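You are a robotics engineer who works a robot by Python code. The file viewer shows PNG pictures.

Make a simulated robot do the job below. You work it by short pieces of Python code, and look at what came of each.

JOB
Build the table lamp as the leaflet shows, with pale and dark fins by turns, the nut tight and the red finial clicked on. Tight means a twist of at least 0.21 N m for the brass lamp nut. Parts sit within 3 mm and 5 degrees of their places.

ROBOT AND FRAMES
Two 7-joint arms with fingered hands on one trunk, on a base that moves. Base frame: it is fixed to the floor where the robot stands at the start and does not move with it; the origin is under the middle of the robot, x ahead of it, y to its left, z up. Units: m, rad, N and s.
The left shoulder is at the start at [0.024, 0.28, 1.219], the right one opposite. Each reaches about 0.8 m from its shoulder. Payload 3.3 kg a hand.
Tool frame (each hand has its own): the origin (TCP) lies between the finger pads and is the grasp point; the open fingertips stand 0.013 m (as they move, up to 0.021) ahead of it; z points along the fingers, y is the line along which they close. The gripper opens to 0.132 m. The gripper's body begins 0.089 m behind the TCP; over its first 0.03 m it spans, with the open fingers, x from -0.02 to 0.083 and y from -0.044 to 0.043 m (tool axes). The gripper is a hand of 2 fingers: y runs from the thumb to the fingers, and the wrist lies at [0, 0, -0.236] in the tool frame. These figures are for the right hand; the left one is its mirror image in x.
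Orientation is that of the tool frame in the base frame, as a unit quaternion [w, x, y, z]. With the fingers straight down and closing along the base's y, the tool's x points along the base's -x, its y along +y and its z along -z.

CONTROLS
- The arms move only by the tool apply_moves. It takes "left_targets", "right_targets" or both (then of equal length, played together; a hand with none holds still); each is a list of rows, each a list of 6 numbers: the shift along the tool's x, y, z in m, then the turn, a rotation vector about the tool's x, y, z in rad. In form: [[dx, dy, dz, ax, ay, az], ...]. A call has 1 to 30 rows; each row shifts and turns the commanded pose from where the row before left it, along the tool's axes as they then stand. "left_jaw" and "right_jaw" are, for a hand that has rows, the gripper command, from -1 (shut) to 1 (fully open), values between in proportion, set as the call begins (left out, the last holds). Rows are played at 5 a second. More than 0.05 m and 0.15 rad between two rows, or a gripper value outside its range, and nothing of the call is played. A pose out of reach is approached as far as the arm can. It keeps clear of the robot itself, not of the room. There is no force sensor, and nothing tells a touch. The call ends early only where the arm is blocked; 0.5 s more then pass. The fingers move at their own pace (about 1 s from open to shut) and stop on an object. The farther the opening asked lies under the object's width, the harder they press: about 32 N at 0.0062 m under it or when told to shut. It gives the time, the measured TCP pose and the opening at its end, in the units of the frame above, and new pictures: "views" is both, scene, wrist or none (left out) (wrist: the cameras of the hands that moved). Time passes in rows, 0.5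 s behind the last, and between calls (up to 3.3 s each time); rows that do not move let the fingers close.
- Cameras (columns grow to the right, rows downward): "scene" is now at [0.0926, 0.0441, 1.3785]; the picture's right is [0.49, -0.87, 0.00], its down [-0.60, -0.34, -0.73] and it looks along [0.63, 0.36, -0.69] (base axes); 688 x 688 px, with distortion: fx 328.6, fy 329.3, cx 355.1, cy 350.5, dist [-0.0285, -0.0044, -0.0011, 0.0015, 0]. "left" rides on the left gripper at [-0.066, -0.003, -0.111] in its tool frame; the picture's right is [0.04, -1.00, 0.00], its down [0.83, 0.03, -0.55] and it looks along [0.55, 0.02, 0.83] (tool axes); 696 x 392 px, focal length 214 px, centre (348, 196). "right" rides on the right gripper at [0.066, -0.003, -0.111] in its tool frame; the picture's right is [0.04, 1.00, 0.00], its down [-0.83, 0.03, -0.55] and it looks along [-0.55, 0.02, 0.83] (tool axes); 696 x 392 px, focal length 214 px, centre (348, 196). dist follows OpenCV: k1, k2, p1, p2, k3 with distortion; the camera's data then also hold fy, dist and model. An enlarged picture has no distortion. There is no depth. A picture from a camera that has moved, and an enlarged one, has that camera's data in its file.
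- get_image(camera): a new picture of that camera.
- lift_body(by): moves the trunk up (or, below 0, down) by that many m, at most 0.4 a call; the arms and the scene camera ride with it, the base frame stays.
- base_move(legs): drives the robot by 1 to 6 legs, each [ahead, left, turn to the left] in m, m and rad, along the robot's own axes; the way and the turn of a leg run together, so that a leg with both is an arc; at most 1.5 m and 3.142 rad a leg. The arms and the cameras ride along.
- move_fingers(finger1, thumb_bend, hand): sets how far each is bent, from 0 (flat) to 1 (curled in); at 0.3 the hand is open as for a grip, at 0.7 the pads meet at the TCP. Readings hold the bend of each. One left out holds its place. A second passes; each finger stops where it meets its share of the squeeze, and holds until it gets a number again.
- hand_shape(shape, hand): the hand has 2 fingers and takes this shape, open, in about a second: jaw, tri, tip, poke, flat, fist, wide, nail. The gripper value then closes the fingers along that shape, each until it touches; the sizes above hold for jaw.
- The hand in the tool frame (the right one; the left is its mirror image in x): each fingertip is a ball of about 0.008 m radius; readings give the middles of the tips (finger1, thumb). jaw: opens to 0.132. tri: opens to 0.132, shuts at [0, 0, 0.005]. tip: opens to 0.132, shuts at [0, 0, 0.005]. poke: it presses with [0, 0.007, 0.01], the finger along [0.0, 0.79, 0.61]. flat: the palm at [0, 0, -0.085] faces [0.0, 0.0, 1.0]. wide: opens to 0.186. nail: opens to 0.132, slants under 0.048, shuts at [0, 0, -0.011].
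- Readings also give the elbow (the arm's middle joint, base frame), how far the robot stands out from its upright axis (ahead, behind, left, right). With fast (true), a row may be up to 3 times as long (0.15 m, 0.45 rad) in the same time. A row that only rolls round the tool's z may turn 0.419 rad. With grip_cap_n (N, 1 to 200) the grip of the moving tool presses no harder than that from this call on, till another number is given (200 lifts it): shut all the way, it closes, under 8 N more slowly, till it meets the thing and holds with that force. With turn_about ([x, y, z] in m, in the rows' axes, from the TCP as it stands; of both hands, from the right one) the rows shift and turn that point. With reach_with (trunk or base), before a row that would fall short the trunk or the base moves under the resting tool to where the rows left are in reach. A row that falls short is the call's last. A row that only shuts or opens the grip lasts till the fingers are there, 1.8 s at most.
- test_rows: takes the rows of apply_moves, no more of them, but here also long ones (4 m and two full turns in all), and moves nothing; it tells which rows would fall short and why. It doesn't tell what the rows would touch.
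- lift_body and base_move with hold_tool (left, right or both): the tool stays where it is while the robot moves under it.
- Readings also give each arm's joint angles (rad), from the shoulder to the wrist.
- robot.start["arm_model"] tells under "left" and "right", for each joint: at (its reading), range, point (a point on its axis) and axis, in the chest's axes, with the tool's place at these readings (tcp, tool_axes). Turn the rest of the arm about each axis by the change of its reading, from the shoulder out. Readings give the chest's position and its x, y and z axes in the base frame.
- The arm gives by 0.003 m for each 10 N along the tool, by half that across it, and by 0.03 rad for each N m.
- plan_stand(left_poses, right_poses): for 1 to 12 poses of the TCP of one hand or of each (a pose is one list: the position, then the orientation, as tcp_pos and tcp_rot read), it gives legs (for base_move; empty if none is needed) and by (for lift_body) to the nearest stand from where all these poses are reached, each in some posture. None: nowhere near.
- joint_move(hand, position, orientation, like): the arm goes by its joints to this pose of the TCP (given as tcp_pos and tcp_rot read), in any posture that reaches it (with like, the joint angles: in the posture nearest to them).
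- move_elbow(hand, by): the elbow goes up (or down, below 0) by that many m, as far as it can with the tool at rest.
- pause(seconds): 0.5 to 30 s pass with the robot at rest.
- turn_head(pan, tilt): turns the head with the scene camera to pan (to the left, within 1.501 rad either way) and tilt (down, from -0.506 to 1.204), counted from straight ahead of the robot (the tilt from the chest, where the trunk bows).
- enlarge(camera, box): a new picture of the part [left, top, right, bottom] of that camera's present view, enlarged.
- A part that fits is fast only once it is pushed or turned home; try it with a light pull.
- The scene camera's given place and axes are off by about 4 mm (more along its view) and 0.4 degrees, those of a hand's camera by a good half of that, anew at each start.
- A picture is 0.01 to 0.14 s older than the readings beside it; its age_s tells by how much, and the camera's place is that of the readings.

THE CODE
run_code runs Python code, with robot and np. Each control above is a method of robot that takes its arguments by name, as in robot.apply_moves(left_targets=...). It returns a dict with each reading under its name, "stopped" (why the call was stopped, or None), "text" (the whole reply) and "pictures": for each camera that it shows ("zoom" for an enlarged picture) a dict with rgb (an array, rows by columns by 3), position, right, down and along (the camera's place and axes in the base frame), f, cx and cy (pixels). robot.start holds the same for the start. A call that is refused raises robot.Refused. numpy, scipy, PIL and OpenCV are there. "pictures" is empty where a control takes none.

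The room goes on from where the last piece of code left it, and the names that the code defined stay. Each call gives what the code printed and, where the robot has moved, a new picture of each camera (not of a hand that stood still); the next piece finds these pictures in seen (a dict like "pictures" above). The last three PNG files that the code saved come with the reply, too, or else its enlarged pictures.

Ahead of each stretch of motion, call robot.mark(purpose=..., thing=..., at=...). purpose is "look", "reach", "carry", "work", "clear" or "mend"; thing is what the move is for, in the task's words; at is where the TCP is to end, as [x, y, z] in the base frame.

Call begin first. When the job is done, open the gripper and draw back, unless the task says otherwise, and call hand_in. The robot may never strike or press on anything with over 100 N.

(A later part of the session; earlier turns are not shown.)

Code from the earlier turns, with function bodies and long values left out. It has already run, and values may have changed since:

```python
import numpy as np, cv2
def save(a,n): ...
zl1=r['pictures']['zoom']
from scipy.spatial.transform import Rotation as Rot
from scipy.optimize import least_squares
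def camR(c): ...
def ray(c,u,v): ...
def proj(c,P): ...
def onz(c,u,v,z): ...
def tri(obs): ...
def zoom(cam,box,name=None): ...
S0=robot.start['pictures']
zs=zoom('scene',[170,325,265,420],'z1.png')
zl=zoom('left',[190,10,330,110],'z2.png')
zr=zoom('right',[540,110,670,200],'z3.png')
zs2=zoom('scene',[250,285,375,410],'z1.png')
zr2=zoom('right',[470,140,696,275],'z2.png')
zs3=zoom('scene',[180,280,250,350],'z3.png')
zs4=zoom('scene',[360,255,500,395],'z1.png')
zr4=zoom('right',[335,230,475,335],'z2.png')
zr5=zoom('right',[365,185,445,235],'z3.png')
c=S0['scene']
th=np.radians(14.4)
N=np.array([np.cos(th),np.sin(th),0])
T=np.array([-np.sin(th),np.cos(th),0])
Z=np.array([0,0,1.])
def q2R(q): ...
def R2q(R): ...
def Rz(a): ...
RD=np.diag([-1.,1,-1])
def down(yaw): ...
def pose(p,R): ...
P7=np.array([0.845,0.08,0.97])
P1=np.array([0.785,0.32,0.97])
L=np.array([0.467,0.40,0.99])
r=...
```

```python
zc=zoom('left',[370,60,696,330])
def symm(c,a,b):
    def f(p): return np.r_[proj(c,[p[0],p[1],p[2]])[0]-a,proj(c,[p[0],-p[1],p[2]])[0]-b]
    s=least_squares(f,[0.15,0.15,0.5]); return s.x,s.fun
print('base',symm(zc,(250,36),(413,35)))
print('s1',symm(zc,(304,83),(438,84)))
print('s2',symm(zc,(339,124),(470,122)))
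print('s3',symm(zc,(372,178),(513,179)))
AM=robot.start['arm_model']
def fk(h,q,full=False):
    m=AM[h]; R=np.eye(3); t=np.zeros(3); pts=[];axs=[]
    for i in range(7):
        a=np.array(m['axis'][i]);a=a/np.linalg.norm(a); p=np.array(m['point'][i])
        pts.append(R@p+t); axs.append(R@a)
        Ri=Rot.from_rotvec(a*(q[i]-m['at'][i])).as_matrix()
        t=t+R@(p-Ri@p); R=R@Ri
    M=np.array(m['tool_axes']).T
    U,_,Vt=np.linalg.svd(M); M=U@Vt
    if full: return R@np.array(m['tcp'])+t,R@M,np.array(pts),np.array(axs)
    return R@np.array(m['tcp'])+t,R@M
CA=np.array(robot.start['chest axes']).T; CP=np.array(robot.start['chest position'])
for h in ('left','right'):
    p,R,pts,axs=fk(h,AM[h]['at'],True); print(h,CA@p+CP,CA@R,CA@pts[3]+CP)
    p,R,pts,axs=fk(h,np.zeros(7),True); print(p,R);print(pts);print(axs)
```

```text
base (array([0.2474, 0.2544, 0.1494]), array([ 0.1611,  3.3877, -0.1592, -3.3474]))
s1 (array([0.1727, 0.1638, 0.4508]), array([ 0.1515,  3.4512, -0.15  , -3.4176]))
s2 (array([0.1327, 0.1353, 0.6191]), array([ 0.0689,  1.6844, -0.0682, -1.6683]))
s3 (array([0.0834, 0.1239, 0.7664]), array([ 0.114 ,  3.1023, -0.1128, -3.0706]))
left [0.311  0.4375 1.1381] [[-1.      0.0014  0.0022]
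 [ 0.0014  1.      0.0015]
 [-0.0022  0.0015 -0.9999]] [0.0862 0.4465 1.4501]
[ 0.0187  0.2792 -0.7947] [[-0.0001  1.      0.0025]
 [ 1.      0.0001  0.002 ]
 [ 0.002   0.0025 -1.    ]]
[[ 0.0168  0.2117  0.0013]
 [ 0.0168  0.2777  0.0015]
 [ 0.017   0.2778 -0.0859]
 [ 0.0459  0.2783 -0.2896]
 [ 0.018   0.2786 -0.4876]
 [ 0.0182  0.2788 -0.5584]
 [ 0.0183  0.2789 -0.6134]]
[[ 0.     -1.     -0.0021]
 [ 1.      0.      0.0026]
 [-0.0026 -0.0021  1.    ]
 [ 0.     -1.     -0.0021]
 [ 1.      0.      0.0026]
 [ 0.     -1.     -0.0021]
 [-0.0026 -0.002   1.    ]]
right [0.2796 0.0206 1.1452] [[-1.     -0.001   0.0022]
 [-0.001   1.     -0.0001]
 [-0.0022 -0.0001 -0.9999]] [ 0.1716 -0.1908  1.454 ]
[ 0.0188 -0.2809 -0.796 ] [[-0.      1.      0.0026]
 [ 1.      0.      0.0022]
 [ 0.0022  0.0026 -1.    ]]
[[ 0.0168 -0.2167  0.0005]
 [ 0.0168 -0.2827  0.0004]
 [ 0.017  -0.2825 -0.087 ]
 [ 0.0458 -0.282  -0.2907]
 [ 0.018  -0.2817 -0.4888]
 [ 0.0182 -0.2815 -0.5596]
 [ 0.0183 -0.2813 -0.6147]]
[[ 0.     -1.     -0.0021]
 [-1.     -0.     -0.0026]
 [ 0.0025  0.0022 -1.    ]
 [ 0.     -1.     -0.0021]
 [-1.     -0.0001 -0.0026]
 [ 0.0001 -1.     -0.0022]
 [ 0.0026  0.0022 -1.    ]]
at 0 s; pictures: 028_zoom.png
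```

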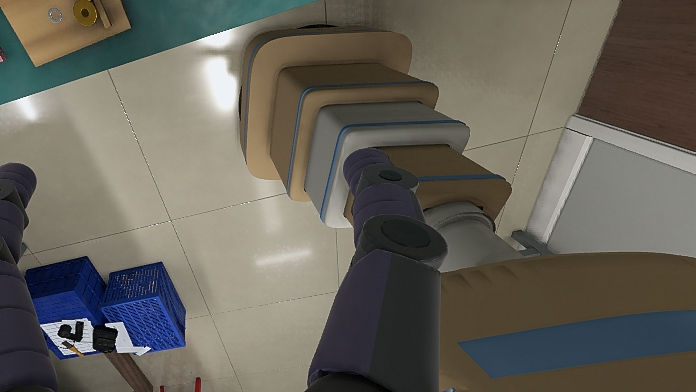

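```python
def rodr(a,t):
    K=np.array([[0,-a[2],a[1]],[a[2],0,-a[0]],[-a[1],a[0],0]]); return np.eye(3)+np.sin(t)*K+(1-np.cos(t))*K@K
_M={}
for h in ('left','right'):
    m=AM[h]; M=np.array(m['tool_axes']).T; U,_,Vt=np.linalg.svd(M)
    ax=np.array(m['axis']); ax/=np.linalg.norm(ax,axis=1)[:,None]
    _M[h]=(ax,np.array(m['point']),np.array(m['at']),np.array(m['tcp']),U@Vt,np.array(m['range']))
def fk(h,q):
    ax,pt,at,tcp,M,rg=_M[h]; R=np.eye(3); t=np.zeros(3); pts=np.zeros((7,3));axs=np.zeros((7,3))
    for i in range(7):
        pts[i]=R@pt[i]+t; axs[i]=R@ax[i]
        Ri=rodr(ax[i],q[i]-at[i]); t=t+R@(pt[i]-Ri@pt[i]); R=R@Ri
    return R@tcp+t,R@M,pts,axs
def logR(R): return Rot.from_matrix(R).as_rotvec()
def ik(h,p,R,q0,it=60,mar=0.05,center=0.0):
    rg=_M[h][5]; q=np.array(q0,float); lo=rg[:,0]+mar; hi=rg[:,1]-mar; mid=(lo+hi)/2
    for k in range(it):
        pp,RR,pts,axs=fk(h,q); e=np.r_[p-pp,0.3*logR(R@RR.T)]
        if np.linalg.norm(e)<3e-4 and (center==0 or k>10): break
        J=np.r_[np.cross(axs,pp-pts).T,0.3*axs.T]
        act=np.ones(7)
        for _ in range(3):
            Ja=J*act; Ji=Ja.T@np.linalg.inv(Ja@Ja.T+1e-4*np.eye(6)); dq=Ji@e
            if center: dq+=(np.eye(7)-Ji@Ja)@(act*center*(-((q-mid)/((hi-lo)/2))**5))
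            bad=((q<=lo+1e-6)&(dq<0))|((q>=hi-1e-6)&(dq>0))
            if not bad.any(): break
            act[bad]=0
        dq*=min(1,0.3/max(1e-9,np.abs(dq).max())); q=np.clip(q+dq,lo,hi)
    pp,RR,pts,axs=fk(h,q)
    return q,np.linalg.norm(np.r_[p-pp,0.3*logR(R@RR.T)])
def tochest(st,p,R):
    x,y,hd,dz=st; C=Rz(hd)@CA; c=np.array([x,y,0])+Rz(hd)@np.array([0.009,0.0015,1.2174+dz])
    return C.T@(np.array(p)-c),C.T@R
def nt(n,t,z=0): return n*N+t*T+z*Z
qR0=np.array(AM['right']['at']);qL0=np.array(AM['left']['at'])
def chk(st,h,p,R,q0):
    pc,Rc=tochest(st,p,R); return ik(h,pc,Rc,q0,center=0.1)
import time
t0=time.time()
for n_,t_,phi,dz in [(0.22,0.25,25,0.05),(0.22,0.25,25,0.12),(0.22,0.25,35,0.1),(0.22,0.3,35,0.1),(0.22,0.3,45,0.1),(0.22,0.25,45,0.1),(0.22,0.3,35,0.2)]:
    b=nt(n_,t_); st=(b[0],b[1],th+np.radians(phi),dz); print('---',n_,t_,phi,dz)
    for nm,p in dict(P7=nt(.84,-.115,.97),P7u=nt(.84,-.115,1.16),P1=nt(.84,.125,.97),P1u=nt(.84,.125,1.16),D4=nt(.75,0,.97),L=nt(.552,.271,.99),Lf=nt(.60,.30,.99),Lu=nt(.60,.3,1.17),cap=nt(.581,.039,.82)).items():
        q,e=chk(st,'right',p,down(th),qR0); print(nm,q.round(2),round(e,4))
    for nm,p in dict(led=nt(.598,.53,.95),ledu=nt(.598,.53,1.2),Lu=nt(.552,.271,1.2),L=nt(.552,.271,1.0),w=nt(.502,.496,.81)).items():
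        q,e=chk(st,'left',p,down(th),qL0); print('  L',nm,q.round(2),round(e,4))
print(time.time()-t0)
```

```text
--- 0.22 0.25 25 0.05
P7 [ 1.92  0.87 -2.46  0.86 -1.2   0.56  0.44] 0.0002
P7u [ 2.3   0.8  -2.52  0.89 -1.42  0.59  0.38] 0.0702
P1 [ 1.86  0.39 -2.42  0.94 -1.08  0.63  1.03] 0.0001
P1u [ 2.23  0.29 -2.52  0.86 -1.42  0.89  0.8 ] 0.0208
D4 [ 2.1   0.99 -2.33  1.69 -1.21  0.23  1.07] 0.0001
L [ 2.05  0.17 -2.02  2.06 -1.05  0.23  2.29] 0.0
Lf [ 2.02  0.12 -2.08  1.79 -1.04  0.33  2.08] 0.0
Lu [ 2.47  0.11 -2.04  1.64 -1.15  0.85  1.94] 0.0
cap [ 1.58  0.95 -2.33  2.17 -0.9  -0.42  1.52] 0.0002
  L led [-1.1   2.52  0.94  1.83 -0.78  0.29 -2.38] 0.1586
  L ledu [-0.98  2.52  1.55  1.79 -1.42  0.47 -2.3 ] 0.1445
  L Lu [-0.64  2.52  1.35  2.05 -0.87  0.76 -1.42] 0.2783
  L L [-1.1   2.52  1.33  2.46 -0.83 -0.03 -1.71] 0.2676
  L w [-1.1   2.52  0.52  2.08 -0.4  -0.01 -2.4 ] 0.1897
--- 0.22 0.25 25 0.12
P7 [ 1.71  0.86 -2.42  0.81 -1.02  0.56  0.52] 0.0002
P7u [ 2.23  0.86 -2.52  0.93 -1.42  0.56  0.37] 0.023
P1 [ 1.69  0.37 -2.41  0.85 -0.97  0.57  1.05] 0.0001
P1u [ 2.05  0.27 -2.52  0.74 -1.37  0.88  0.78] 0.0003
D4 [ 1.87  0.97 -2.31  1.62 -1.06  0.13  1.06] 0.0001
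L [ 1.85  0.13 -2.1   1.98 -1.01  0.05  2.24] 0.0
Lf [ 1.84  0.09 -2.13  1.72 -1.    0.17  2.04] 0.0
Lu [ 2.3   0.14 -2.02  1.76 -1.11  0.63  2.04] 0.0
cap [ 1.34  0.86 -2.32  1.94 -0.7  -0.45  1.37] 0.0003
  L led [-1.1   2.52  0.75  1.87 -0.58  0.19 -2.41] 0.1853
  L ledu [-1.1   2.52  1.56  1.85 -1.42  0.36 -2.27] 0.1353
  L Lu [-0.79  2.52  1.34  2.12 -0.87  0.56 -1.42] 0.285
  L L [-1.1   2.52  1.2   2.46 -0.8  -0.17 -1.77] 0.2921
  L w [-1.1   2.52  0.36  2.12 -0.25 -0.08 -2.43] 0.2333
--- 0.22 0.25 35 0.1
P7 [ 1.97  1.27 -2.42  1.1  -1.18  0.31  0.45] 0.0001
P7u [ 2.28  1.04 -2.52  0.85 -1.42  0.47  0.31] 0.0914
P1 [ 1.84  0.78 -2.32  1.27 -1.07  0.33  1.12] 0.0001
P1u [ 2.31  0.65 -2.48  1.2  -1.4   0.66  0.96] 0.0001
D4 [ 2.07  1.36 -2.34  1.83 -1.25  0.02  1.05] 0.0001
L [ 1.91  0.31 -2.1   2.22 -1.05  0.    2.44] 0.0
Lf [ 1.91  0.32 -2.12  1.98 -1.05  0.11  2.22] 0.0
Lu [ 2.38  0.36 -1.99  1.98 -1.17  0.63  2.19] 0.0
cap [ 1.34  1.13 -2.38  2.14 -0.65 -0.58  1.37] 0.0003
  L led [-1.1   2.52  0.85  1.9  -0.58  0.19 -2.53] 0.2322
  L ledu [-1.1   2.52  1.64  1.76 -1.42  0.42 -2.5 ] 0.1984
  L Lu [-0.71  2.52  1.35  2.12 -0.77  0.6  -1.45] 0.3268
  L L [-1.1   2.52  1.27  2.46 -0.79 -0.15 -1.88] 0.3279
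  L w [-1.1   2.52  0.51  2.13 -0.34 -0.08 -2.55] 0.2597
--- 0.22 0.3 35 0.1
P7 [ 1.92  1.29 -2.43  0.91 -1.18  0.4   0.27] 0.0002
P7u [ 2.46  1.27 -2.52  1.   -1.42  0.21  0.24] 0.1047
P1 [ 1.87  0.92 -2.33  1.32 -1.09  0.3   1.02] 0.0001
P1u [ 2.39  0.79 -2.52  1.29 -1.42  0.59  0.9 ] 0.0061
D4 [ 2.17  1.51 -2.38  1.77 -1.35 -0.01  0.86] 0.0001
L [ 1.93  0.45 -2.13  2.4  -1.07 -0.08  2.46] 0.0001
Lf [ 1.93  0.47 -2.14  2.16 -1.07  0.03  2.22] 0.0
Lu [ 2.43  0.53 -1.99  2.16 -1.2   0.61  2.21] 0.0
cap [ 1.31  1.34 -2.39  2.13 -0.56 -0.55  1.12] 0.0001
  L led [-1.1   2.52  0.88  1.97 -0.56  0.16 -2.49] 0.252
  L ledu [-1.1   2.52  1.78  2.12 -1.42  0.34 -2.1 ] 0.2202
  L Lu [-0.64  2.52  1.32  2.17 -0.62  0.56 -1.31] 0.3604
  L L [-1.1   2.52  1.32  2.46 -0.79 -0.15 -1.81] 0.366
  L w [-1.1   2.52  0.5   2.17 -0.28 -0.06 -2.54] 0.2832
--- 0.22 0.3 45 0.1
P7 [ 1.75  1.67 -1.93  0.94 -1.4   0.1   0.07] 0.0003
P7u [ 2.92  0.84 -2.52  2.46 -1.42  0.57  1.98] 0.3367
P1 [ 2.02  1.3  -2.35  1.53 -1.22  0.13  1.  ] 0.0001
P1u [ 2.57  1.18 -2.52  1.64 -1.42  0.28  1.11] 0.0815
D4 [ 1.57  1.87 -1.74  1.89 -1.39 -0.05  0.8 ] 0.0002
L [ 2.12  0.41 -2.52  2.46 -0.74 -0.12  2.53] 0.0246
Lf [ 1.94  0.68 -2.17  2.38 -1.12 -0.07  2.38] 0.0001
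Lu [ 2.5   0.75 -1.96  2.39 -1.27  0.63  2.39] 0.0001
cap [ 1.09  1.55 -2.41  2.18 -0.29 -0.6   0.97] 0.0001
  L led [-1.1   2.52  0.93  2.05 -0.53  0.09 -2.61] 0.3033
  L ledu [-1.1   2.52  1.86  2.18 -1.42  0.37 -2.19] 0.2787
  L Lu [-0.58  2.52  1.33  2.2  -0.51  0.53 -1.32] 0.4012
  L L [-1.1   2.52  1.36  2.46 -0.78 -0.14 -1.93] 0.4061
  L w [-1.1   2.52  0.58  2.21 -0.32 -0.09 -2.66] 0.3217
--- 0.22 0.25 45 0.1
P7 [ 1.82  1.67 -1.96  1.16 -1.41  0.04  0.28] 0.0001
P7u [ 2.92  0.87 -2.52  2.46 -1.42  0.53  1.98] 0.295
P1 [ 1.96  1.15 -2.33  1.52 -1.16  0.17  1.13] 0.0001
P1u [ 2.49  0.99 -2.52  1.52 -1.42  0.44  1.14] 0.0401
D4 [ 1.49  1.74 -1.68  1.97 -1.38 -0.06  1.  ] 0.0003
L [ 1.92  0.47 -2.13  2.43 -1.08 -0.1   2.64] 0.0001
Lf [ 1.92  0.54 -2.14  2.21 -1.09  0.    2.38] 0.0
Lu [ 2.44  0.59 -1.98  2.21 -1.23  0.61  2.37] 0.0
cap [ 1.16  1.38 -2.37  2.22 -0.45 -0.68  1.23] 0.0002
  L led [-1.1   2.52  0.9   1.97 -0.54  0.13 -2.67] 0.2875
  L ledu [-1.1   2.52  1.8   2.1  -1.42  0.33 -2.29] 0.2599
  L Lu [-0.67  2.52  1.36  2.15 -0.67  0.57 -1.46] 0.3698
  L L [-1.1   2.52  1.33  2.46 -0.8  -0.15 -1.97] 0.3719
  L w [-1.1   2.52  0.55  2.15 -0.31 -0.06 -2.71] 0.303
--- 0.22 0.3 35 0.2
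P7 [ 1.41  1.17 -2.37  0.77 -0.74  0.57  0.5 ] 0.0002
P7u [ 2.17  1.22 -2.52  0.78 -1.42  0.41  0.12] 0.0176
P1 [ 1.56  0.83 -2.31  1.12 -0.85  0.29  1.02] 0.0001
P1u [ 2.14  0.9  -2.38  1.35 -1.29  0.4   0.98] 0.0
D4 [ 1.7   1.35 -2.38  1.62 -0.86 -0.01  0.86] 0.0002
L [ 1.6   0.41 -2.24  2.17 -0.99 -0.34  2.26] 0.0001
Lf [ 1.63  0.42 -2.22  1.96 -0.96 -0.19  2.07] 0.0001
Lu [ 2.16  0.51 -2.06  2.23 -1.12  0.27  2.27] 0.0
cap [ 0.93  1.06 -2.3   1.73 -0.26 -0.46  1.07] 0.0003
  L led [-1.1   2.52  0.65  2.03 -0.38  0.02 -2.56] 0.2977
  L ledu [-1.1   2.52  1.35  2.22 -0.98  0.05 -2.08] 0.2148
  L Lu [-0.89  2.52  1.32  2.23 -0.76  0.23 -1.46] 0.3845
  L L [-1.1   2.52  1.14  2.46 -0.73 -0.19 -1.93] 0.3962
  L w [-1.1   2.52  0.34  2.2  -0.17 -0.14 -2.6 ] 0.349
4.490164279937744
at 0 s; pictures: none, as the robot has not moved
```

```python
qLm=np.array([2.0,0.2,-2.1,1.6,-1.05,0.4,-1.9])
for n_,t_,phi,dz in [(0.23,0.22,15,0.15),(0.23,0.22,20,0.15),(0.23,0.2,20,0.18),(0.23,0.25,20,0.18),(0.23,0.25,25,0.18),(0.23,0.27,0,0.1)]:
    b=nt(n_,t_); st=(b[0],b[1],th+np.radians(phi),dz); print('---',n_,t_,phi,dz)
    for nm,p in dict(P7=nt(.83,-.115,.96),P7u=nt(.83,-.115,1.14),P1=nt(.83,.125,.96),P1u=nt(.83,.125,1.14),L=nt(.50,.24,.97),Lf=nt(.60,.32,.97),Lu=nt(.60,.32,1.17),cap=nt(.581,.039,.82)).items():
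        q,e=chk(st,'right',p,down(th),qR0); print(nm,q.round(2),round(e,4))
    for nm,p in dict(led=nt(.598,.53,.95),ledu=nt(.598,.53,1.2),Lu=nt(.552,.271,1.2),L=nt(.552,.271,1.0),w=nt(.502,.496,.81)).items():
        q,e=chk(st,'left',p,down(th+np.pi),qLm); print('  L',nm,q.round(2),round(e,4))
```

```text
--- 0.23 0.22 15 0.15
P7 [ 1.5   0.44 -2.51  0.49 -0.87  0.76  0.65] 0.0002
P7u [ 1.89  0.43 -2.52  0.53 -1.38  0.83  0.31] 0.0019
P1 [ 1.53  0.   -2.52  0.55 -0.82  0.74  1.16] 0.0276
P1u [ 1.83 -0.07 -2.52  0.44 -1.29  1.    0.82] 0.0243
L [ 1.7  -0.15 -2.11  1.85 -1.01 -0.04  2.22] 0.0001
Lf [ 1.62 -0.33 -2.15  1.09 -1.05  0.29  1.75] 0.0001
Lu [ 2.2  -0.28 -2.08  1.3  -1.05  0.74  1.89] 0.0001
cap [ 1.3   0.5  -2.3   1.67 -0.72 -0.33  1.38] 0.0002
  L led [ 1.46  0.31 -1.84  1.26 -1.24 -0.02  0.7 ] 0.0
  L ledu [ 2.16  0.29 -2.02  1.45 -1.38  0.57  0.83] 0.0001
  L Lu [ 2.16 -0.3  -1.72  1.33 -1.38  0.6   1.39] 0.0002
  L L [ 1.53 -0.33 -1.78  1.22 -1.37  0.01  1.29] 0.0001
  L w [ 1.08  0.35 -1.87  1.35 -1.   -0.36  0.7 ] 0.0
--- 0.23 0.22 20 0.15
P7 [ 1.59  0.69 -2.39  0.8  -0.92  0.53  0.65] 0.0002
P7u [ 2.06  0.69 -2.48  0.91 -1.32  0.64  0.49] 0.0001
P1 [ 1.5   0.07 -2.51  0.49 -0.91  0.74  1.08] 0.0003
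P1u [ 1.95  0.12 -2.5   0.76 -1.17  0.88  1.  ] 0.0002
L [ 1.7  -0.08 -2.12  1.94 -1.01 -0.09  2.32] 0.0001
Lf [ 1.67 -0.22 -2.18  1.27 -0.99  0.25  1.89] 0.0001
Lu [ 2.2  -0.15 -2.05  1.45 -1.07  0.66  1.97] 0.0
cap [ 1.28  0.6  -2.31  1.76 -0.69 -0.4   1.41] 0.0002
  L led [ 1.45  0.15 -1.84  1.05 -1.25  0.02  0.57] 0.0
  L ledu [ 2.13  0.14 -2.04  1.27 -1.38  0.62  0.72] 0.0001
  L Lu [ 2.24 -0.35 -1.82  1.34 -1.2   0.69  1.4 ] 0.0093
  L L [ 1.47 -0.35 -1.7   1.17 -1.42 -0.07  1.17] 0.0137
  L w [ 1.09  0.23 -1.86  1.21 -1.02 -0.32  0.61] 0.0
--- 0.23 0.2 20 0.18
P7 [ 1.5   0.62 -2.39  0.73 -0.85  0.54  0.71] 0.0002
P7u [ 2.01  0.69 -2.44  0.99 -1.24  0.59  0.6 ] 0.0001
P1 [ 1.43  0.02 -2.52  0.42 -0.84  0.74  1.14] 0.014
P1u [ 1.87  0.07 -2.51  0.69 -1.13  0.87  1.04] 0.0002
L [ 1.6  -0.14 -2.15  1.78 -1.   -0.1   2.24] 0.0001
Lf [ 1.56 -0.32 -2.23  1.05 -0.98  0.28  1.82] 0.0002
Lu [ 2.12 -0.23 -2.08  1.35 -1.06  0.63  1.96] 0.0001
cap [ 1.2   0.51 -2.29  1.6  -0.66 -0.37  1.4 ] 0.0002
  L led [ 1.38  0.15 -1.84  0.93 -1.2   0.01  0.46] 0.0
  L ledu [ 2.05  0.2  -2.01  1.28 -1.38  0.53  0.69] 0.0001
  L Lu [ 2.07 -0.34 -1.73  1.29 -1.39  0.52  1.3 ] 0.0002
  L L [ 1.38 -0.35 -1.7   1.07 -1.42 -0.14  1.07] 0.0032
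  L w [ 1.02  0.23 -1.85  1.05 -0.94 -0.29  0.46] 0.0
--- 0.23 0.25 20 0.18
P7 [ 1.47  0.67 -2.44  0.63 -0.81  0.63  0.62] 0.0003
P7u [ 1.99  0.75 -2.47  0.87 -1.27  0.62  0.43] 0.0001
P1 [ 1.45  0.14 -2.5   0.5  -0.85  0.69  1.05] 0.0002
P1u [ 1.93  0.25 -2.44  0.9  -1.12  0.73  1.02] 0.0001
L [ 1.61 -0.01 -2.18  1.98 -0.99 -0.21  2.27] 0.0001
Lf [ 1.61 -0.13 -2.2   1.36 -0.96  0.14  1.88] 0.0001
Lu [ 2.14 -0.05 -2.04  1.61 -1.05  0.53  2.02] 0.0
cap [ 1.19  0.66 -2.32  1.66 -0.58 -0.39  1.27] 0.0003
  L led [ 1.37  0.06 -1.83  0.95 -1.22 -0.03  0.57] 0.0
  L ledu [ 2.05  0.11 -1.95  1.31 -1.38  0.52  0.82] 0.0001
  L Lu [ 2.21 -0.35 -1.86  1.43 -1.12  0.68  1.49] 0.0431
  L L [ 1.32 -0.35 -1.62  1.13 -1.42 -0.25  1.11] 0.0329
  L w [ 1.    0.12 -1.85  1.04 -0.97 -0.34  0.55] 0.0
--- 0.23 0.25 25 0.18
P7 [ 1.52  0.88 -2.37  0.86 -0.83  0.48  0.62] 0.0003
P7u [ 2.1   0.95 -2.45  1.04 -1.33  0.47  0.45] 0.0001
P1 [ 1.54  0.38 -2.37  0.85 -0.86  0.46  1.1 ] 0.0002
P1u [ 2.    0.45 -2.39  1.14 -1.14  0.59  1.1 ] 0.0001
L [ 1.6   0.05 -2.19  2.06 -1.   -0.27  2.37] 0.0001
Lf [ 1.62 -0.02 -2.19  1.49 -0.96  0.07  1.96] 0.0001
Lu [ 2.14  0.07 -2.03  1.74 -1.07  0.48  2.1 ] 0.0
cap [ 1.15  0.77 -2.32  1.73 -0.54 -0.45  1.28] 0.0003
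  L led [ 1.35 -0.14 -1.87  0.66 -1.22  0.06  0.4 ] 0.0001
  L ledu [ 2.03 -0.05 -1.99  1.11 -1.38  0.59  0.69] 0.0001
  L Lu [ 2.22 -0.35 -1.85  1.44 -1.12  0.71  1.43] 0.0708
  L L [ 1.28 -0.35 -1.58  1.15 -1.42 -0.31  1.02] 0.0505
  L w [ 0.99 -0.01 -1.85  0.86 -0.98 -0.28  0.43] 0.0
--- 0.23 0.27 0 0.1
P7 [ 1.52  0.14 -2.52  0.23 -0.91  0.97  0.54] 0.0768
P7u [ 1.95  0.21 -2.52  0.56 -1.21  0.94  0.42] 0.0688
P1 [ 1.48 -0.28 -2.52  0.13 -1.05  0.88  0.79] 0.062
P1u [ 1.94 -0.24 -2.52  0.45 -1.06  1.22  0.97] 0.1072
L [ 1.87 -0.2  -2.05  1.86 -0.99  0.11  2.03] 0.0001
Lf [ 1.54 -0.35 -1.7   0.99 -1.42  0.02  1.34] 0.0149
Lu [ 2.26 -0.35 -1.94  1.16 -1.24  0.83  1.54] 0.022
cap [ 1.48  0.36 -2.31  1.6  -0.8  -0.13  1.23] 0.0001
  L led [ 1.57 -0.35 -2.52  2.46 -1.42 -1.08 -2.95] 0.2561
  L ledu [ 2.92 -0.35 -2.52  2.46 -0.2   0.07 -2.95] 0.3746
  L Lu [ 2.16 -0.35 -2.52  0.69  1.42  1.87 -2.62] 0.0724
  L L [ 1.42 -0.35 -2.52  0.08  1.42  1.96 -2.9 ] 0.1502
  L w [ 1.36 -0.35 -2.52  2.46 -1.42 -1.15 -2.95] 0.236
at 0 s; pictures: none, as the robot has not moved
```

```python
import pickle
ST={'r':robot.start}
CMD={}
def meas(h,r=None):
    r=r or ST['r']; return np.array(r[h+'_tcp_pos'],float),q2R(r[h+'_tcp_rot'])
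def sync(h=None):
    for hh in ([h] if h else ['left','right']): CMD[hh]=meas(hh)
sync()
def upd(r,show=True):
    ST['r']=r
    if show:
        print('t',r['time_s'],'stopped',r['stopped'],'base',r['robot x, y, heading'],'chest',r['chest position'])
        for h in ('left','right'):
            p,R=meas(h); print(' ',h,p,'yaw',round(np.degrees(np.arctan2(-R[1,0],-R[0,0])),2),'z',R[:,2],'w',r[h+'_gripper_width'],'q',np.array(r[h+'_joint angles']).round(2))
    return r
def rows_from(p,R,poses):
    out=[]
    for p2,R2 in poses:
        out.append([float(x) for x in np.r_[R.T@(p2-p),logR(R.T@R2)]]); p,R=p2,R2
    return out
def interp(p,R,p2,R2,dp=0.045,da=0.14,n=None,ease=False):
    w=logR(R.T@R2); n=n or max(1,int(np.ceil(max(np.linalg.norm(p2-p)/dp,np.linalg.norm(w)/da))))
    return [(p+(p2-p)*s,R@Rot.from_rotvec(w*s).as_matrix()) for s in (np.arange(1,n+1)/n)]
def play(h,poses,jaw=None,views='none',show=True,**kw):
    r=None
    for i in range(0,len(poses),30):
        ch=poses[i:i+30]; a={h+'_targets':rows_from(*CMD[h],ch)}
        if jaw is not None and i==0: a[h+'_jaw']=float(jaw)
        last=i+30>=len(poses)
        if last and views!='none': a['views']=views
        r=robot.apply_moves(**a,**kw); upd(r,show and (last or r['stopped']))
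        CMD[h]=ch[-1]
        if r['stopped']:
            print('STOPPED',r['stopped']); print(r['text']); sync(h); break
    return r
def path(h,wps,start=None):
    p,R=start or CMD[h]; out=[]
    for w in wps:
        p2=np.array(w[0],float); R2=w[1] if w[1] is not None else R; kw=w[2] if len(w)>2 else {}
        out+=interp(p,R,p2,R2,**kw); p,R=p2,R2
    return out
def test(h,poses):
    r=robot.test_rows(**{h+'_targets':rows_from(*CMD[h],poses)}); print(r['text']); return r
def jawv(w): return 2*w/0.132-1
for n_,t_,phi,dz in [(0.22,0.22,5,0.12),(0.22,0.2,5,0.15),(0.22,0.2,10,0.15),(0.22,0.18,5,0.15)]:
    b=nt(n_,t_); st=(b[0],b[1],th+np.radians(phi),dz); print('---',n_,t_,phi,dz)
    for nm,p in dict(led=nt(.598,.53,.95),ledu=nt(.598,.53,1.2),Lu=nt(.552,.271,1.2),L=nt(.552,.271,1.0),w=nt(.502,.496,.81)).items():
        q,e=chk(st,'left',p,down(th+np.pi/2),np.array([2.0,0.2,-2.1,1.6,-1.05,0.4,0])); print('  L',nm,q.round(2),round(e,4))
```

```text
--- 0.22 0.22 5 0.12
  L led [ 1.72  0.54 -2.16  1.64 -1.04  0.07 -0.57] 0.0
  L ledu [ 2.39  0.48 -2.21  1.69 -1.29  0.66 -0.59] 0.0
  L Lu [ 2.35 -0.11 -1.89  1.57 -1.15  0.75  0.07] 0.0
  L L [ 1.81 -0.16 -2.01  1.58 -1.1   0.21  0.09] 0.0
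  L w [ 1.3   0.51 -2.18  1.68 -0.85 -0.33 -0.53] 0.0001
--- 0.22 0.2 5 0.15
  L led [ 1.63  0.57 -2.17  1.56 -1.    0.04 -0.66] 0.0
  L ledu [ 2.32  0.55 -2.21  1.72 -1.28  0.57 -0.61] 0.0
  L Lu [ 2.27 -0.05 -1.89  1.68 -1.14  0.64  0.09] 0.0
  L L [ 1.73 -0.11 -2.04  1.59 -1.09  0.13  0.04] 0.0
  L w [ 1.22  0.53 -2.18  1.56 -0.77 -0.31 -0.65] 0.0001
--- 0.22 0.2 10 0.15
  L led [ 1.63  0.41 -2.18  1.42 -0.98  0.12 -0.72] 0.0
  L ledu [ 2.28  0.41 -2.22  1.58 -1.24  0.62 -0.68] 0.0
  L Lu [ 2.27 -0.15 -1.9   1.55 -1.13  0.68 -0.  ] 0.0
  L L [ 1.72 -0.21 -2.04  1.47 -1.09  0.18 -0.05] 0.0
  L w [ 1.24  0.42 -2.18  1.46 -0.79 -0.24 -0.7 ] 0.0001
--- 0.22 0.18 5 0.15
  L led [ 1.64  0.61 -2.18  1.54 -0.99  0.05 -0.72] 0.0
  L ledu [ 2.33  0.59 -2.24  1.7  -1.29  0.57 -0.68] 0.0
  L Lu [ 2.27  0.02 -1.9   1.74 -1.14  0.62  0.08] 0.0
  L L [ 1.73 -0.05 -2.05  1.65 -1.08  0.11  0.03] 0.0
  L w [ 1.23  0.58 -2.18  1.56 -0.75 -0.29 -0.71] 0.0001
at 0 s; pictures: none, as the robot has not moved
```

```python
b=nt(0.21,0.2); ST1=(b[0],b[1],th+np.radians(5),0.12)
def before(st,p,R):  # pose now that ends at (p,R) after the drive
    C=Rz(st[2]); return C.T@(np.array(p)-np.array([st[0],st[1],0])),C.T@R
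pL=nt(.598,.53,1.13); RL=down(th+np.pi/2)
qlike,e=chk(ST1,'left',pL,RL,np.array([2.0,0.2,-2.1,1.6,-1.05,0.4,0])); print(qlike,e)
robot.mark(purpose='reach',thing='LED column',at=[float(x) for x in pL])
upd(robot.lift_body(by=0.12)); sync()
p,R=before(ST1,pL,RL); print(p)
r=upd(robot.joint_move(hand='left',position=[float(x) for x in p],orientation=R2q(R),like=[float(x) for x in qlike])); sync('left')
p,R=before(ST1,nt(0.58,-0.03,1.2),down(th)); print(p)
ps=path('right',[(p,R)]); test('right',ps)
```

```text
[ 2.209   0.5581 -2.2028  1.6966 -1.2342  0.4765 -0.6047] 1.7104267050427115e-05
t 2.0 stopped None base [-0.0023, 0.0007, -0.001] chest [0.0031, 0.0024, 1.3362]
  left [0.3132 0.4396 1.2552] yaw -0.11 z [-0.002 -0.002 -1.   ] w 0.1318 q [-0.14  2.56  0.15  1.86 -1.08  0.89 -2.46]
  right [0.2832 0.0238 1.2639] yaw -0.0 z [-0.002 -0.004 -1.   ] w 0.1318 q [ 2.42 -0.25 -1.63  1.36 -1.47  0.86  1.64]
[0.4153 0.2949 1.13  ]
t 6.2 stopped None base [-0.0023, 0.0007, -0.001] chest [0.0055, 0.0021, 1.3365]
  left [0.4163 0.2954 1.1294] yaw 85.06 z [ 0.0041 -0.0044 -1.    ] w 0.1318 q [ 2.17  0.57 -2.15  1.68 -1.27  0.46 -0.62]
  right [0.2834 0.0238 1.2641] yaw -0.0 z [-0.002 -0.004 -1.   ] w 0.1318 q [ 2.42 -0.25 -1.62  1.37 -1.47  0.85  1.64]
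[ 0.3485 -0.2614  1.2   ]
every row is in reach
right fingertips at the last pose, as now bent (base frame): [[0.354, -0.189, 1.196], [0.341, -0.337, 1.196]]
at 6 s; pictures: scene, right, left
```

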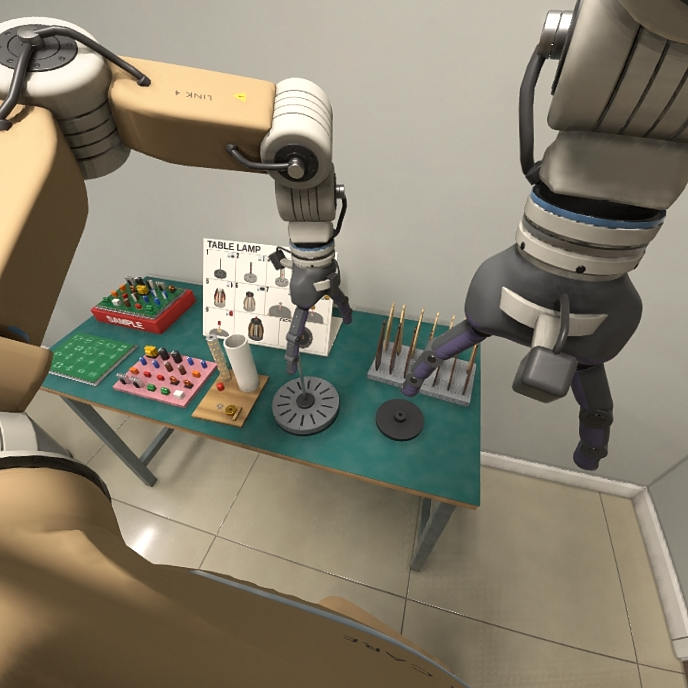

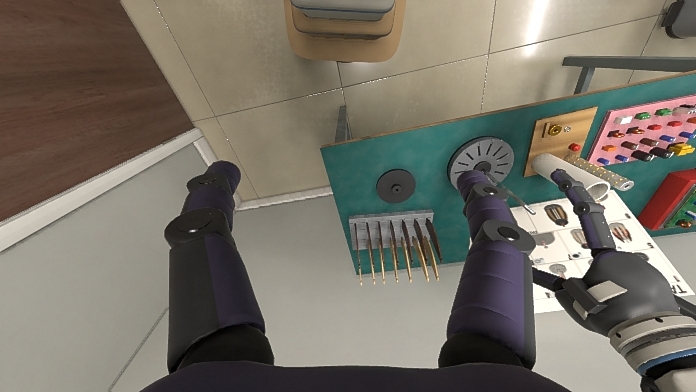

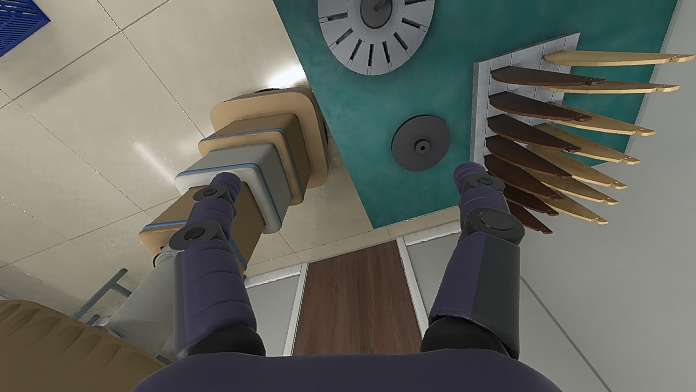

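```python
DB={}
DB['zs']=('scene',zs);DB['zl']=('left',zl);DB['zr']=('right',zr);DB['zs2']=('scene',zs2);DB['zr2']=('right',zr2);DB['zs3']=('scene',zs3);DB['zs4']=('scene',zs4);DB['zr4']=('right',zr4);DB['zr5']=('right',zr5);DB['zl1']=('left',zl1)
def grab(key,cam,box,name=None):
    z=zoom(cam,box,name); z['cam']=cam; z['r']={k:v for k,v in ST['r'].items() if k not in('pictures','text')}; DB[key]=(cam,z); return z
def grabP(key,cam,P,rad,name=None,c=None):
    c=c or robot.get_image(camera=cam)['pictures'][cam]
    uv=proj(c,P)[0]; d=(np.array(P)-c['position'])@c['along']; s=max(rad*c['f']/d,8)
    if cam=='scene': box=[uv[0]-s,uv[1]-s,uv[0]+s,uv[1]+s]
    else: box=[uv[0]-s*1.77,uv[1]-s,uv[0]+s*1.77,uv[1]+s]
    H,W=c['rgb'].shape[:2]
    box=[max(0,box[0]),max(0,box[1]),min(W,box[2]),min(H,box[3])]
    return grab(key,cam,box,name)
grab('b_s_base','scene',[262,360,350,448]); grab('b_s_tray','scene',[185,330,280,430]); grab('b_s_rack','scene',[360,290,490,420]); grab('b_s_cap','scene',[370,390,430,450])
grab('b_r_base','right',[420,125,540,200]); grab('b_r_tray','right',[510,100,650,200]); grab('b_r_rack','right',[330,200,470,290]); grab('b_r_cap','right',[350,160,440,215])
grab('b_l_cap','left',[370,110,470,175])
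grab('b_l_base','left',[300,0,450,85],'z1.png'); grab('b_l_fin','left',[530,10,696,104],'z2.png'); z=grab('b_l_rack','left',[460,20,696,240],'z3.png')
```

```text
at 6 s; pictures: z1.png, z2.png, z3.png
```

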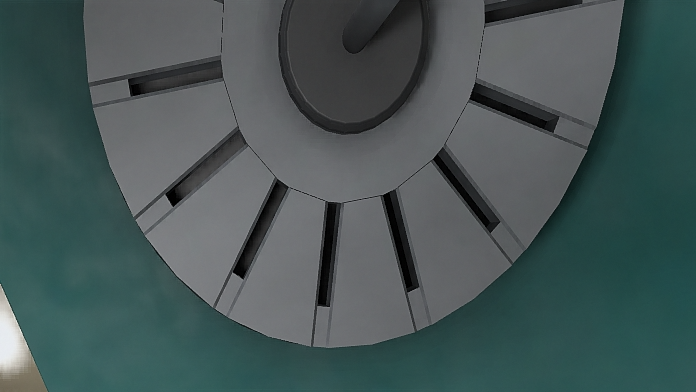

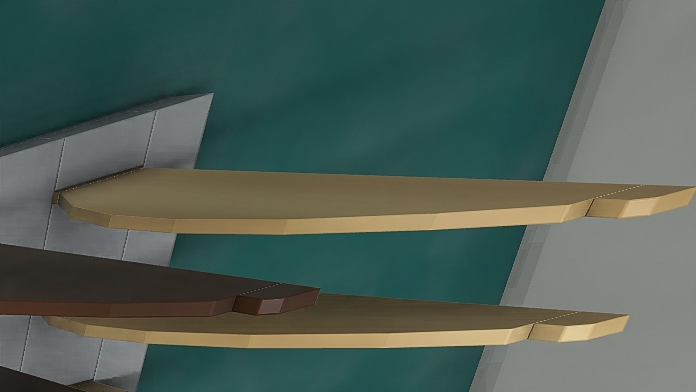

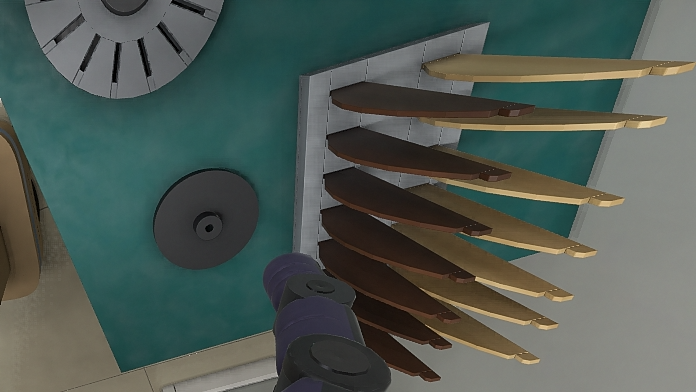

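```python
robot.mark(purpose='reach',thing='fins in the rack (right hand waits beside them)',at=[float(x) for x in nt(0.58,-0.03,1.2)])
play('right',ps,jaw=jawv(0.022))
def drive(x,y,hd):
    x0,y0,h0=ST['r']['robot x, y, heading']; d=(Rz(-h0)@np.array([x-x0,y-y0,0]))[:2]; t=hd-h0
    V=np.eye(2) if abs(t)<1e-4 else np.array([[np.sin(t),-(1-np.cos(t))],[1-np.cos(t),np.sin(t)]])/t
    a=np.linalg.solve(V,d); r=upd(robot.base_move(legs=[[float(a[0]),float(a[1]),float(t)]])); sync(); return r
robot.mark(purpose='reach',thing='LED column',at=[float(x) for x in pL])
drive(*ST1[:3]); print(ST1)
r=upd(robot.turn_head(pan=0.1,tilt=1.0))
```

```text
t 8.7 stopped None base [-0.0023, 0.0007, -0.001] chest [0.0054, 0.0002, 1.3371]
  left [0.4168 0.2954 1.1294] yaw 85.06 z [-0.0012  0.0043 -1.    ] w 0.1318 q [ 2.16  0.56 -2.15  1.68 -1.28  0.46 -0.62]
  right [ 0.3477 -0.2603  1.199 ] yaw -4.7 z [ 0.0061  0.0018 -1.    ] w 0.0208 q [ 2.44  0.58 -2.11  2.   -1.26  0.62  1.41]
t 11.2 stopped None base [0.1568, 0.2453, 0.347] chest [0.1606, 0.2485, 1.3399]
  left [0.4476 0.6655 1.128 ] yaw 104.79 z [-0.0028 -0.0004 -1.    ] w 0.1318 q [ 2.16  0.56 -2.16  1.67 -1.28  0.46 -0.62]
  right [0.5716 0.1198 1.1992] yaw 15.06 z [-0.0022  0.0017 -1.    ] w 0.0215 q [ 2.44  0.58 -2.11  1.99 -1.26  0.63  1.4 ]
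(np.float64(0.15366448640404157), np.float64(0.24594150853034571), np.float64(0.33859387488689996), 0.12)
t 12.5 stopped None base [0.1566, 0.245, 0.347] chest [0.1608, 0.2481, 1.3375]
  left [0.4472 0.6635 1.1289] yaw 104.79 z [-0.0004  0.0028 -1.    ] w 0.1318 q [ 2.16  0.56 -2.15  1.68 -1.28  0.46 -0.62]
  right [0.5694 0.1175 1.1969] yaw 15.06 z [-0.0003  0.002  -1.    ] w 0.0215 q [ 2.44  0.58 -2.11  1.99 -1.26  0.63  1.4 ]
at 13 s; pictures: scene, right, left
```

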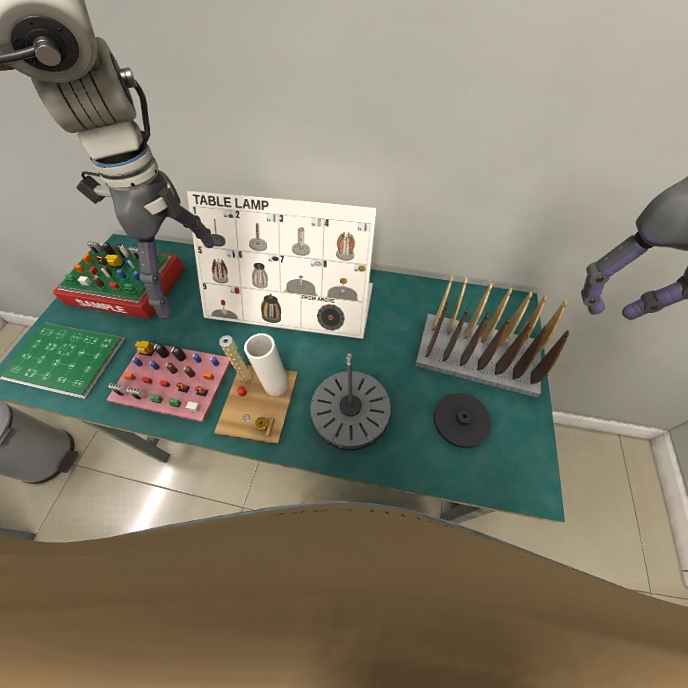

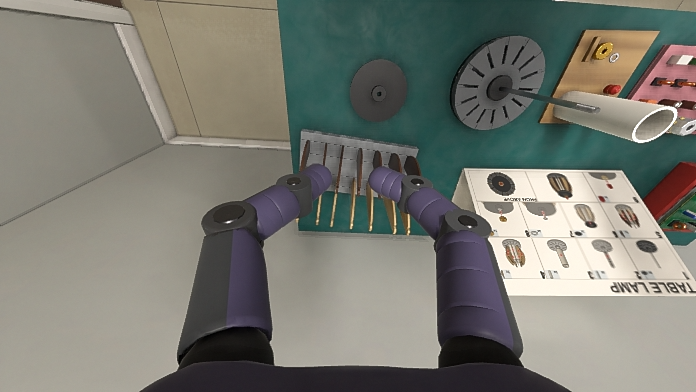

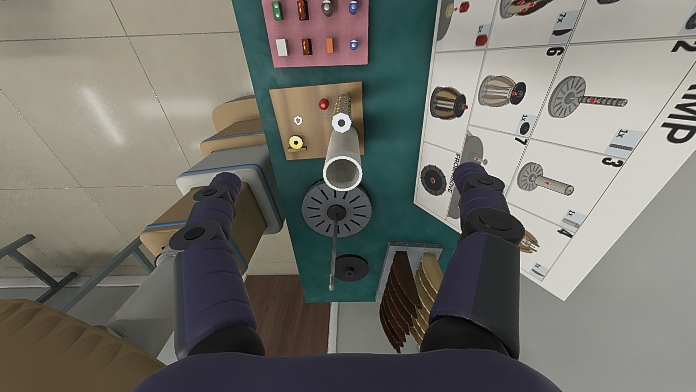

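```python
print(ST['r']['right_fingertips'],ST['r']['right_bend'])
grab('c_s_base','scene',[295,345,405,455]); grab('c_s_tray','scene',[205,328,315,445]); grab('c_s_rack','scene',[410,260,580,400]); grab('c_s_cap','scene',[425,385,500,455])
grab('c_r_base','right',[425,25,610,135]); grab('c_r_tray','right',[535,20,696,150]); grab('c_r_cap','right',[330,55,430,125]); grab('c_r_rack','right',[285,120,440,240])
grab('c_l_base','left',[290,175,400,245]); grab('c_l_tray','left',[255,78,410,195]); grab('c_l_cap','left',[295,245,410,300]); grab('c_l_rack','left',[360,235,470,360])
grab('c_s_leaf','scene',[180,160,380,345])
zoom('right',[190,140,500,315],'z1.png'); zoom('scene',[570,215,688,333],'z2.png'); save(DB['c_s_leaf'][1]['rgb'],'z3.png')
```

```text
[[-0.0001, 0.0183, 0.0044], [0.0003, -0.02, 0.0048]] [0.64, 0.64]
at 13 s; pictures: z1.png, z2.png, z3.png
```

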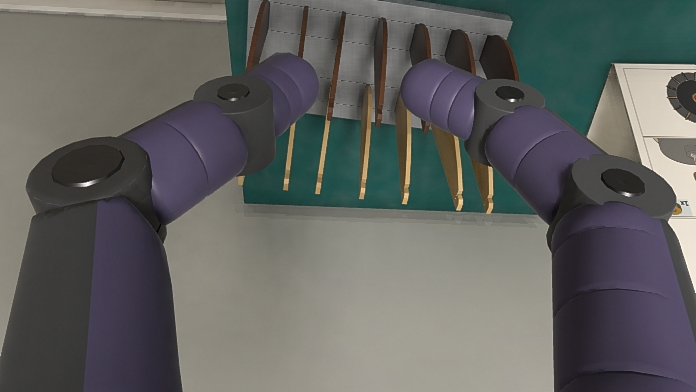

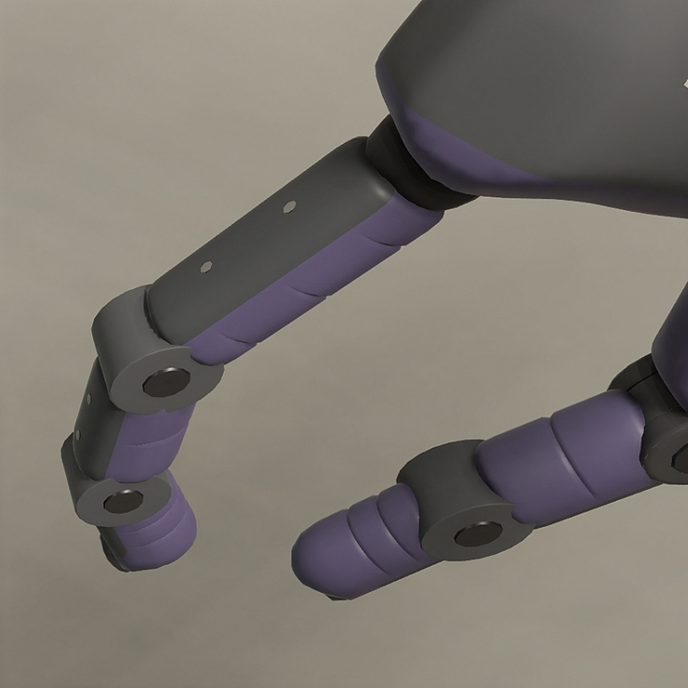

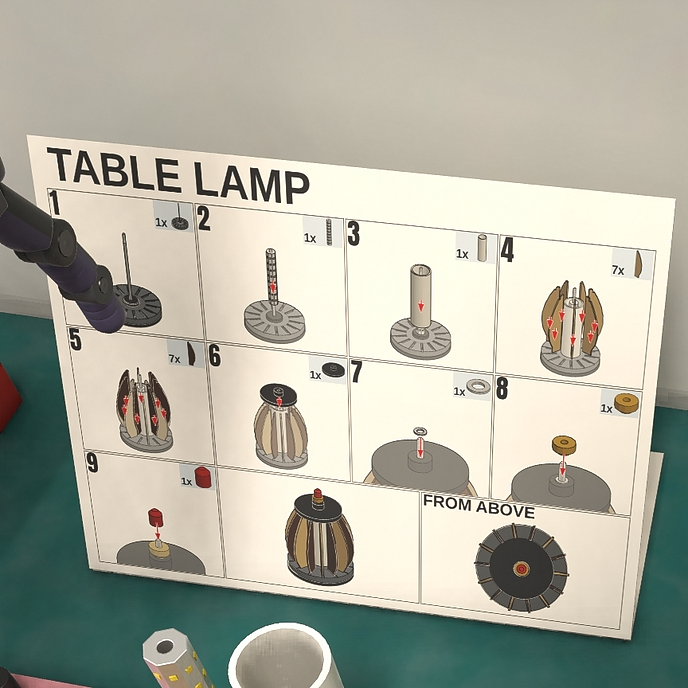

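```python
zf=zoom('right',[190,140,500,315])
p,R=meas('right')
def intool(c,u,v,p,R,x=0.0):
    o,d=ray(c,u,v); o=R.T@(o-p); d=R.T@d; return o+d*(x-o[0])/d[0]
for n,(u,v,x) in dict(tD=(232,92,.009),fD=(509,93,.009),tM=(86,165,.01),fM=(622,181,.01),tDo=(192,97,.008),tDi=(273,97,.008),tMo=(27,185,.009),tMi=(150,170,.009),tipT=(288,84,0),tipF=(432,92,0),tipTi=(319,80,0),tipFi=(401,92,0)).items(): print(n,intool(zf,u,v,p,R,x))
for i,k in enumerate(['c_s_base','c_r_base','c_l_base']): save(DB[k][1]['rgb'],f'z{i+1}.png')
```

```text
tD [ 0.009  -0.0281 -0.016 ]
fD [ 0.009   0.0372 -0.0118]
tM [ 0.01   -0.0475 -0.0453]
fM [ 0.01    0.0487 -0.0451]
tDo [ 0.008  -0.0371 -0.0172]
tDi [ 0.008  -0.0188 -0.0159]
tMo [ 0.009  -0.0555 -0.0499]
tMi [ 0.009  -0.0366 -0.0449]
tipT [ 0.     -0.018   0.0051]
tipF [0.     0.0219 0.0035]
tipTi [ 0.     -0.0096  0.0081]
tipFi [0.     0.0132 0.0028]
at 13 s; pictures: z1.png, z2.png, z3.png
```

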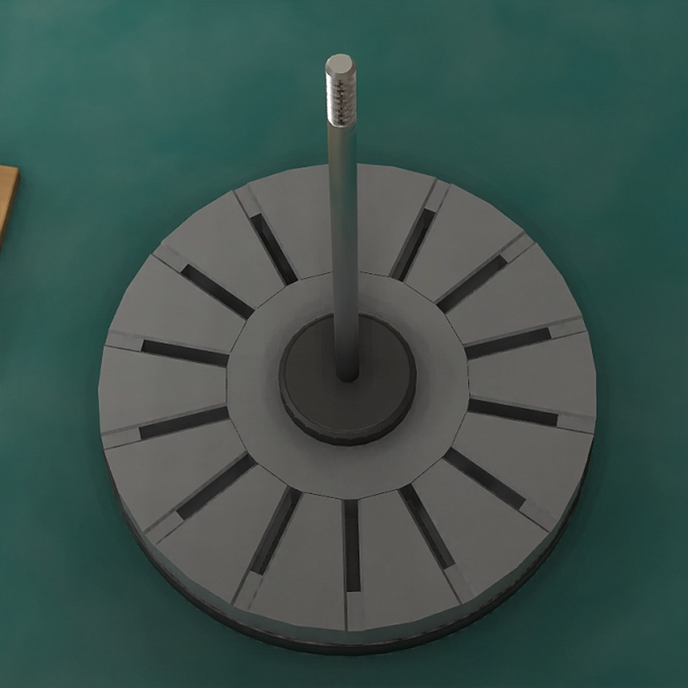

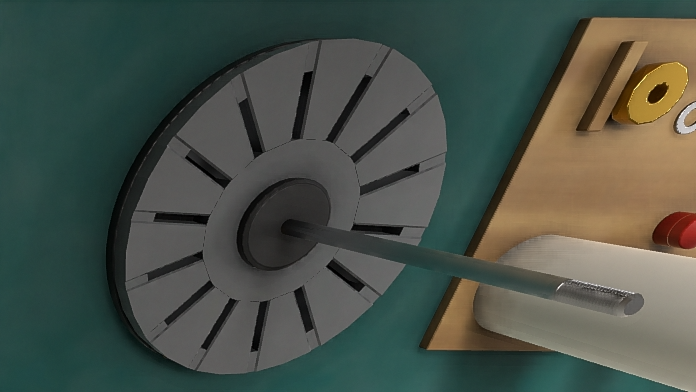

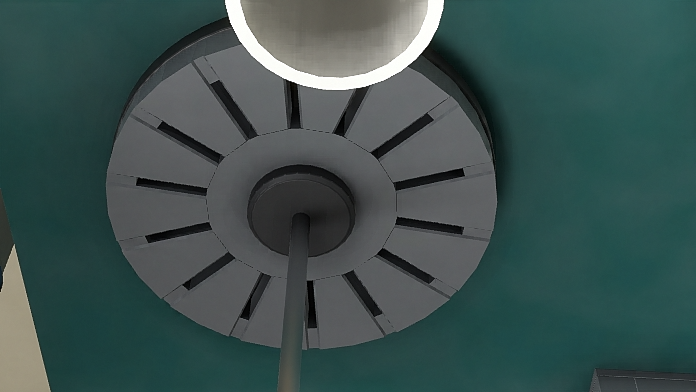

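```python
from PIL import ImageDraw
from scipy import ndimage as ndi
def sample(c,P,gray=False,order=1):
    uv=proj(c,P.reshape(-1,3)); sh=P.shape[:-1]
    mx=uv[:,0].reshape(sh).astype(np.float32); my=uv[:,1].reshape(sh).astype(np.float32)
    img=c['rgb'].astype(np.float32)
    if gray: img=img.mean(2)
    if mx.ndim==1: mx=mx[None];my=my[None]; return cv2.remap(img,mx,my,cv2.INTER_LINEAR,borderValue=0)[0]
    return cv2.remap(img,mx,my,cv2.INTER_LINEAR,borderValue=0)
def ortho(c,O,ex,ey,half,n=400,gray=False):
    hx,hy=(half if np.ndim(half) else (half,half)); nx=n; ny=int(n*hy/hx)
    gx,gy=np.meshgrid(np.linspace(-hx,hx,nx),np.linspace(-hy,hy,ny))
    return sample(c,np.array(O)+gx[...,None]*ex+gy[...,None]*ey,gray)
g=lambda k:DB[k][1]
print(tri([(g('c_s_base'),348,384),(g('c_r_base'),281,220),(g('c_l_base'),302,204)]))
print('rodtop',tri([(g('c_s_base'),340,63),(g('c_r_base'),635,304)]))
O=np.array([0.467,0.40,0.838])
keys=['zs2','zr2','zl1','b_s_base','b_r_base','b_l_base','c_s_base','c_r_base','c_l_base']
ims=[np.clip(ortho(g(k),O,-T,-N,0.1,330)*1.5,0,255).astype(np.uint8) for k in keys]
save(np.vstack([np.hstack(ims[i*3:i*3+3]) for i in range(3)]),'z1.png')
```

```text
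(array([0.4737, 0.4088, 0.8262]), [0.0048, 0.0057, 0.0023])
rodtop (array([0.4732, 0.4048, 1.0396]), [0.0031, 0.0031])
at 13 s; pictures: z1.png
```

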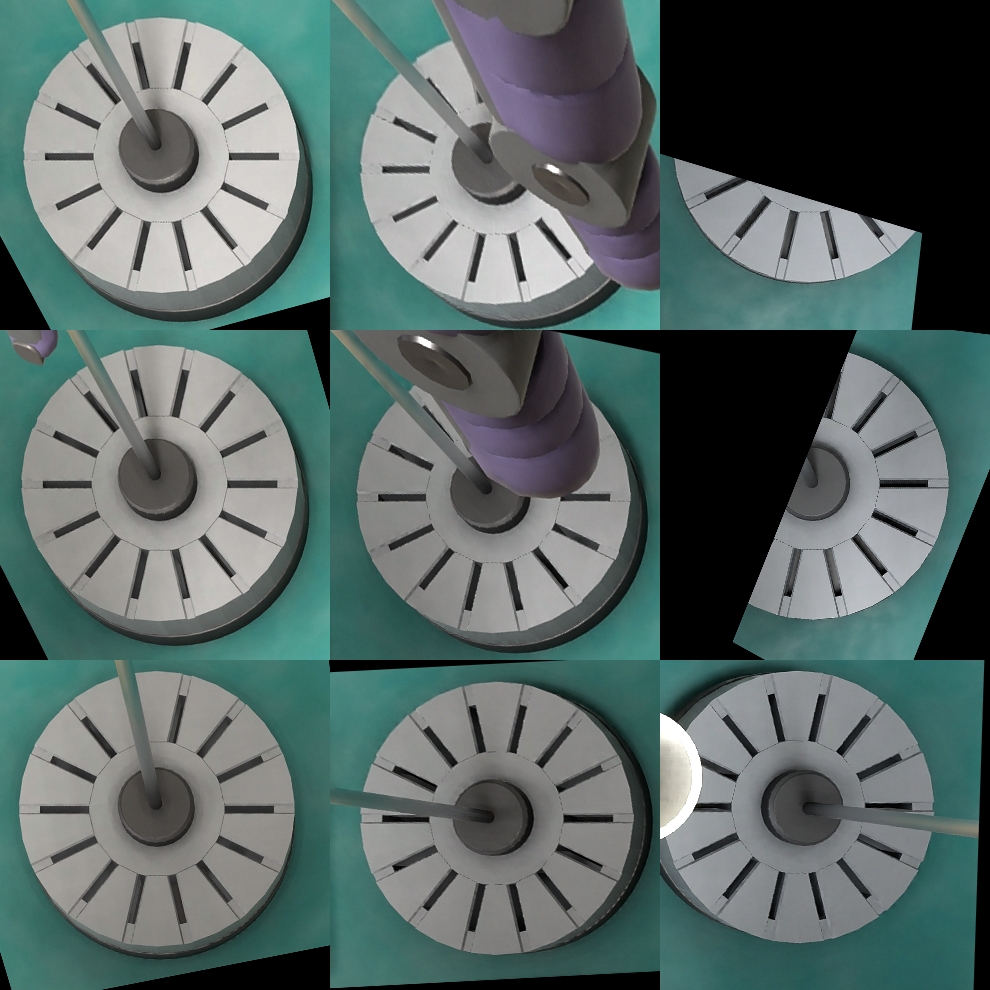

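```python
a=zoom('scene',[340,415,372,447],'z1.png'); 
b=zoom('left',[300,195,345,225],'z2.png'); print(a['f'],b['f'])
c=zoom('scene',[335,345,365,375],'z3.png')
```

```text
4388.9 2792.0
at 13 s; pictures: z1.png, z2.png, z3.png
```

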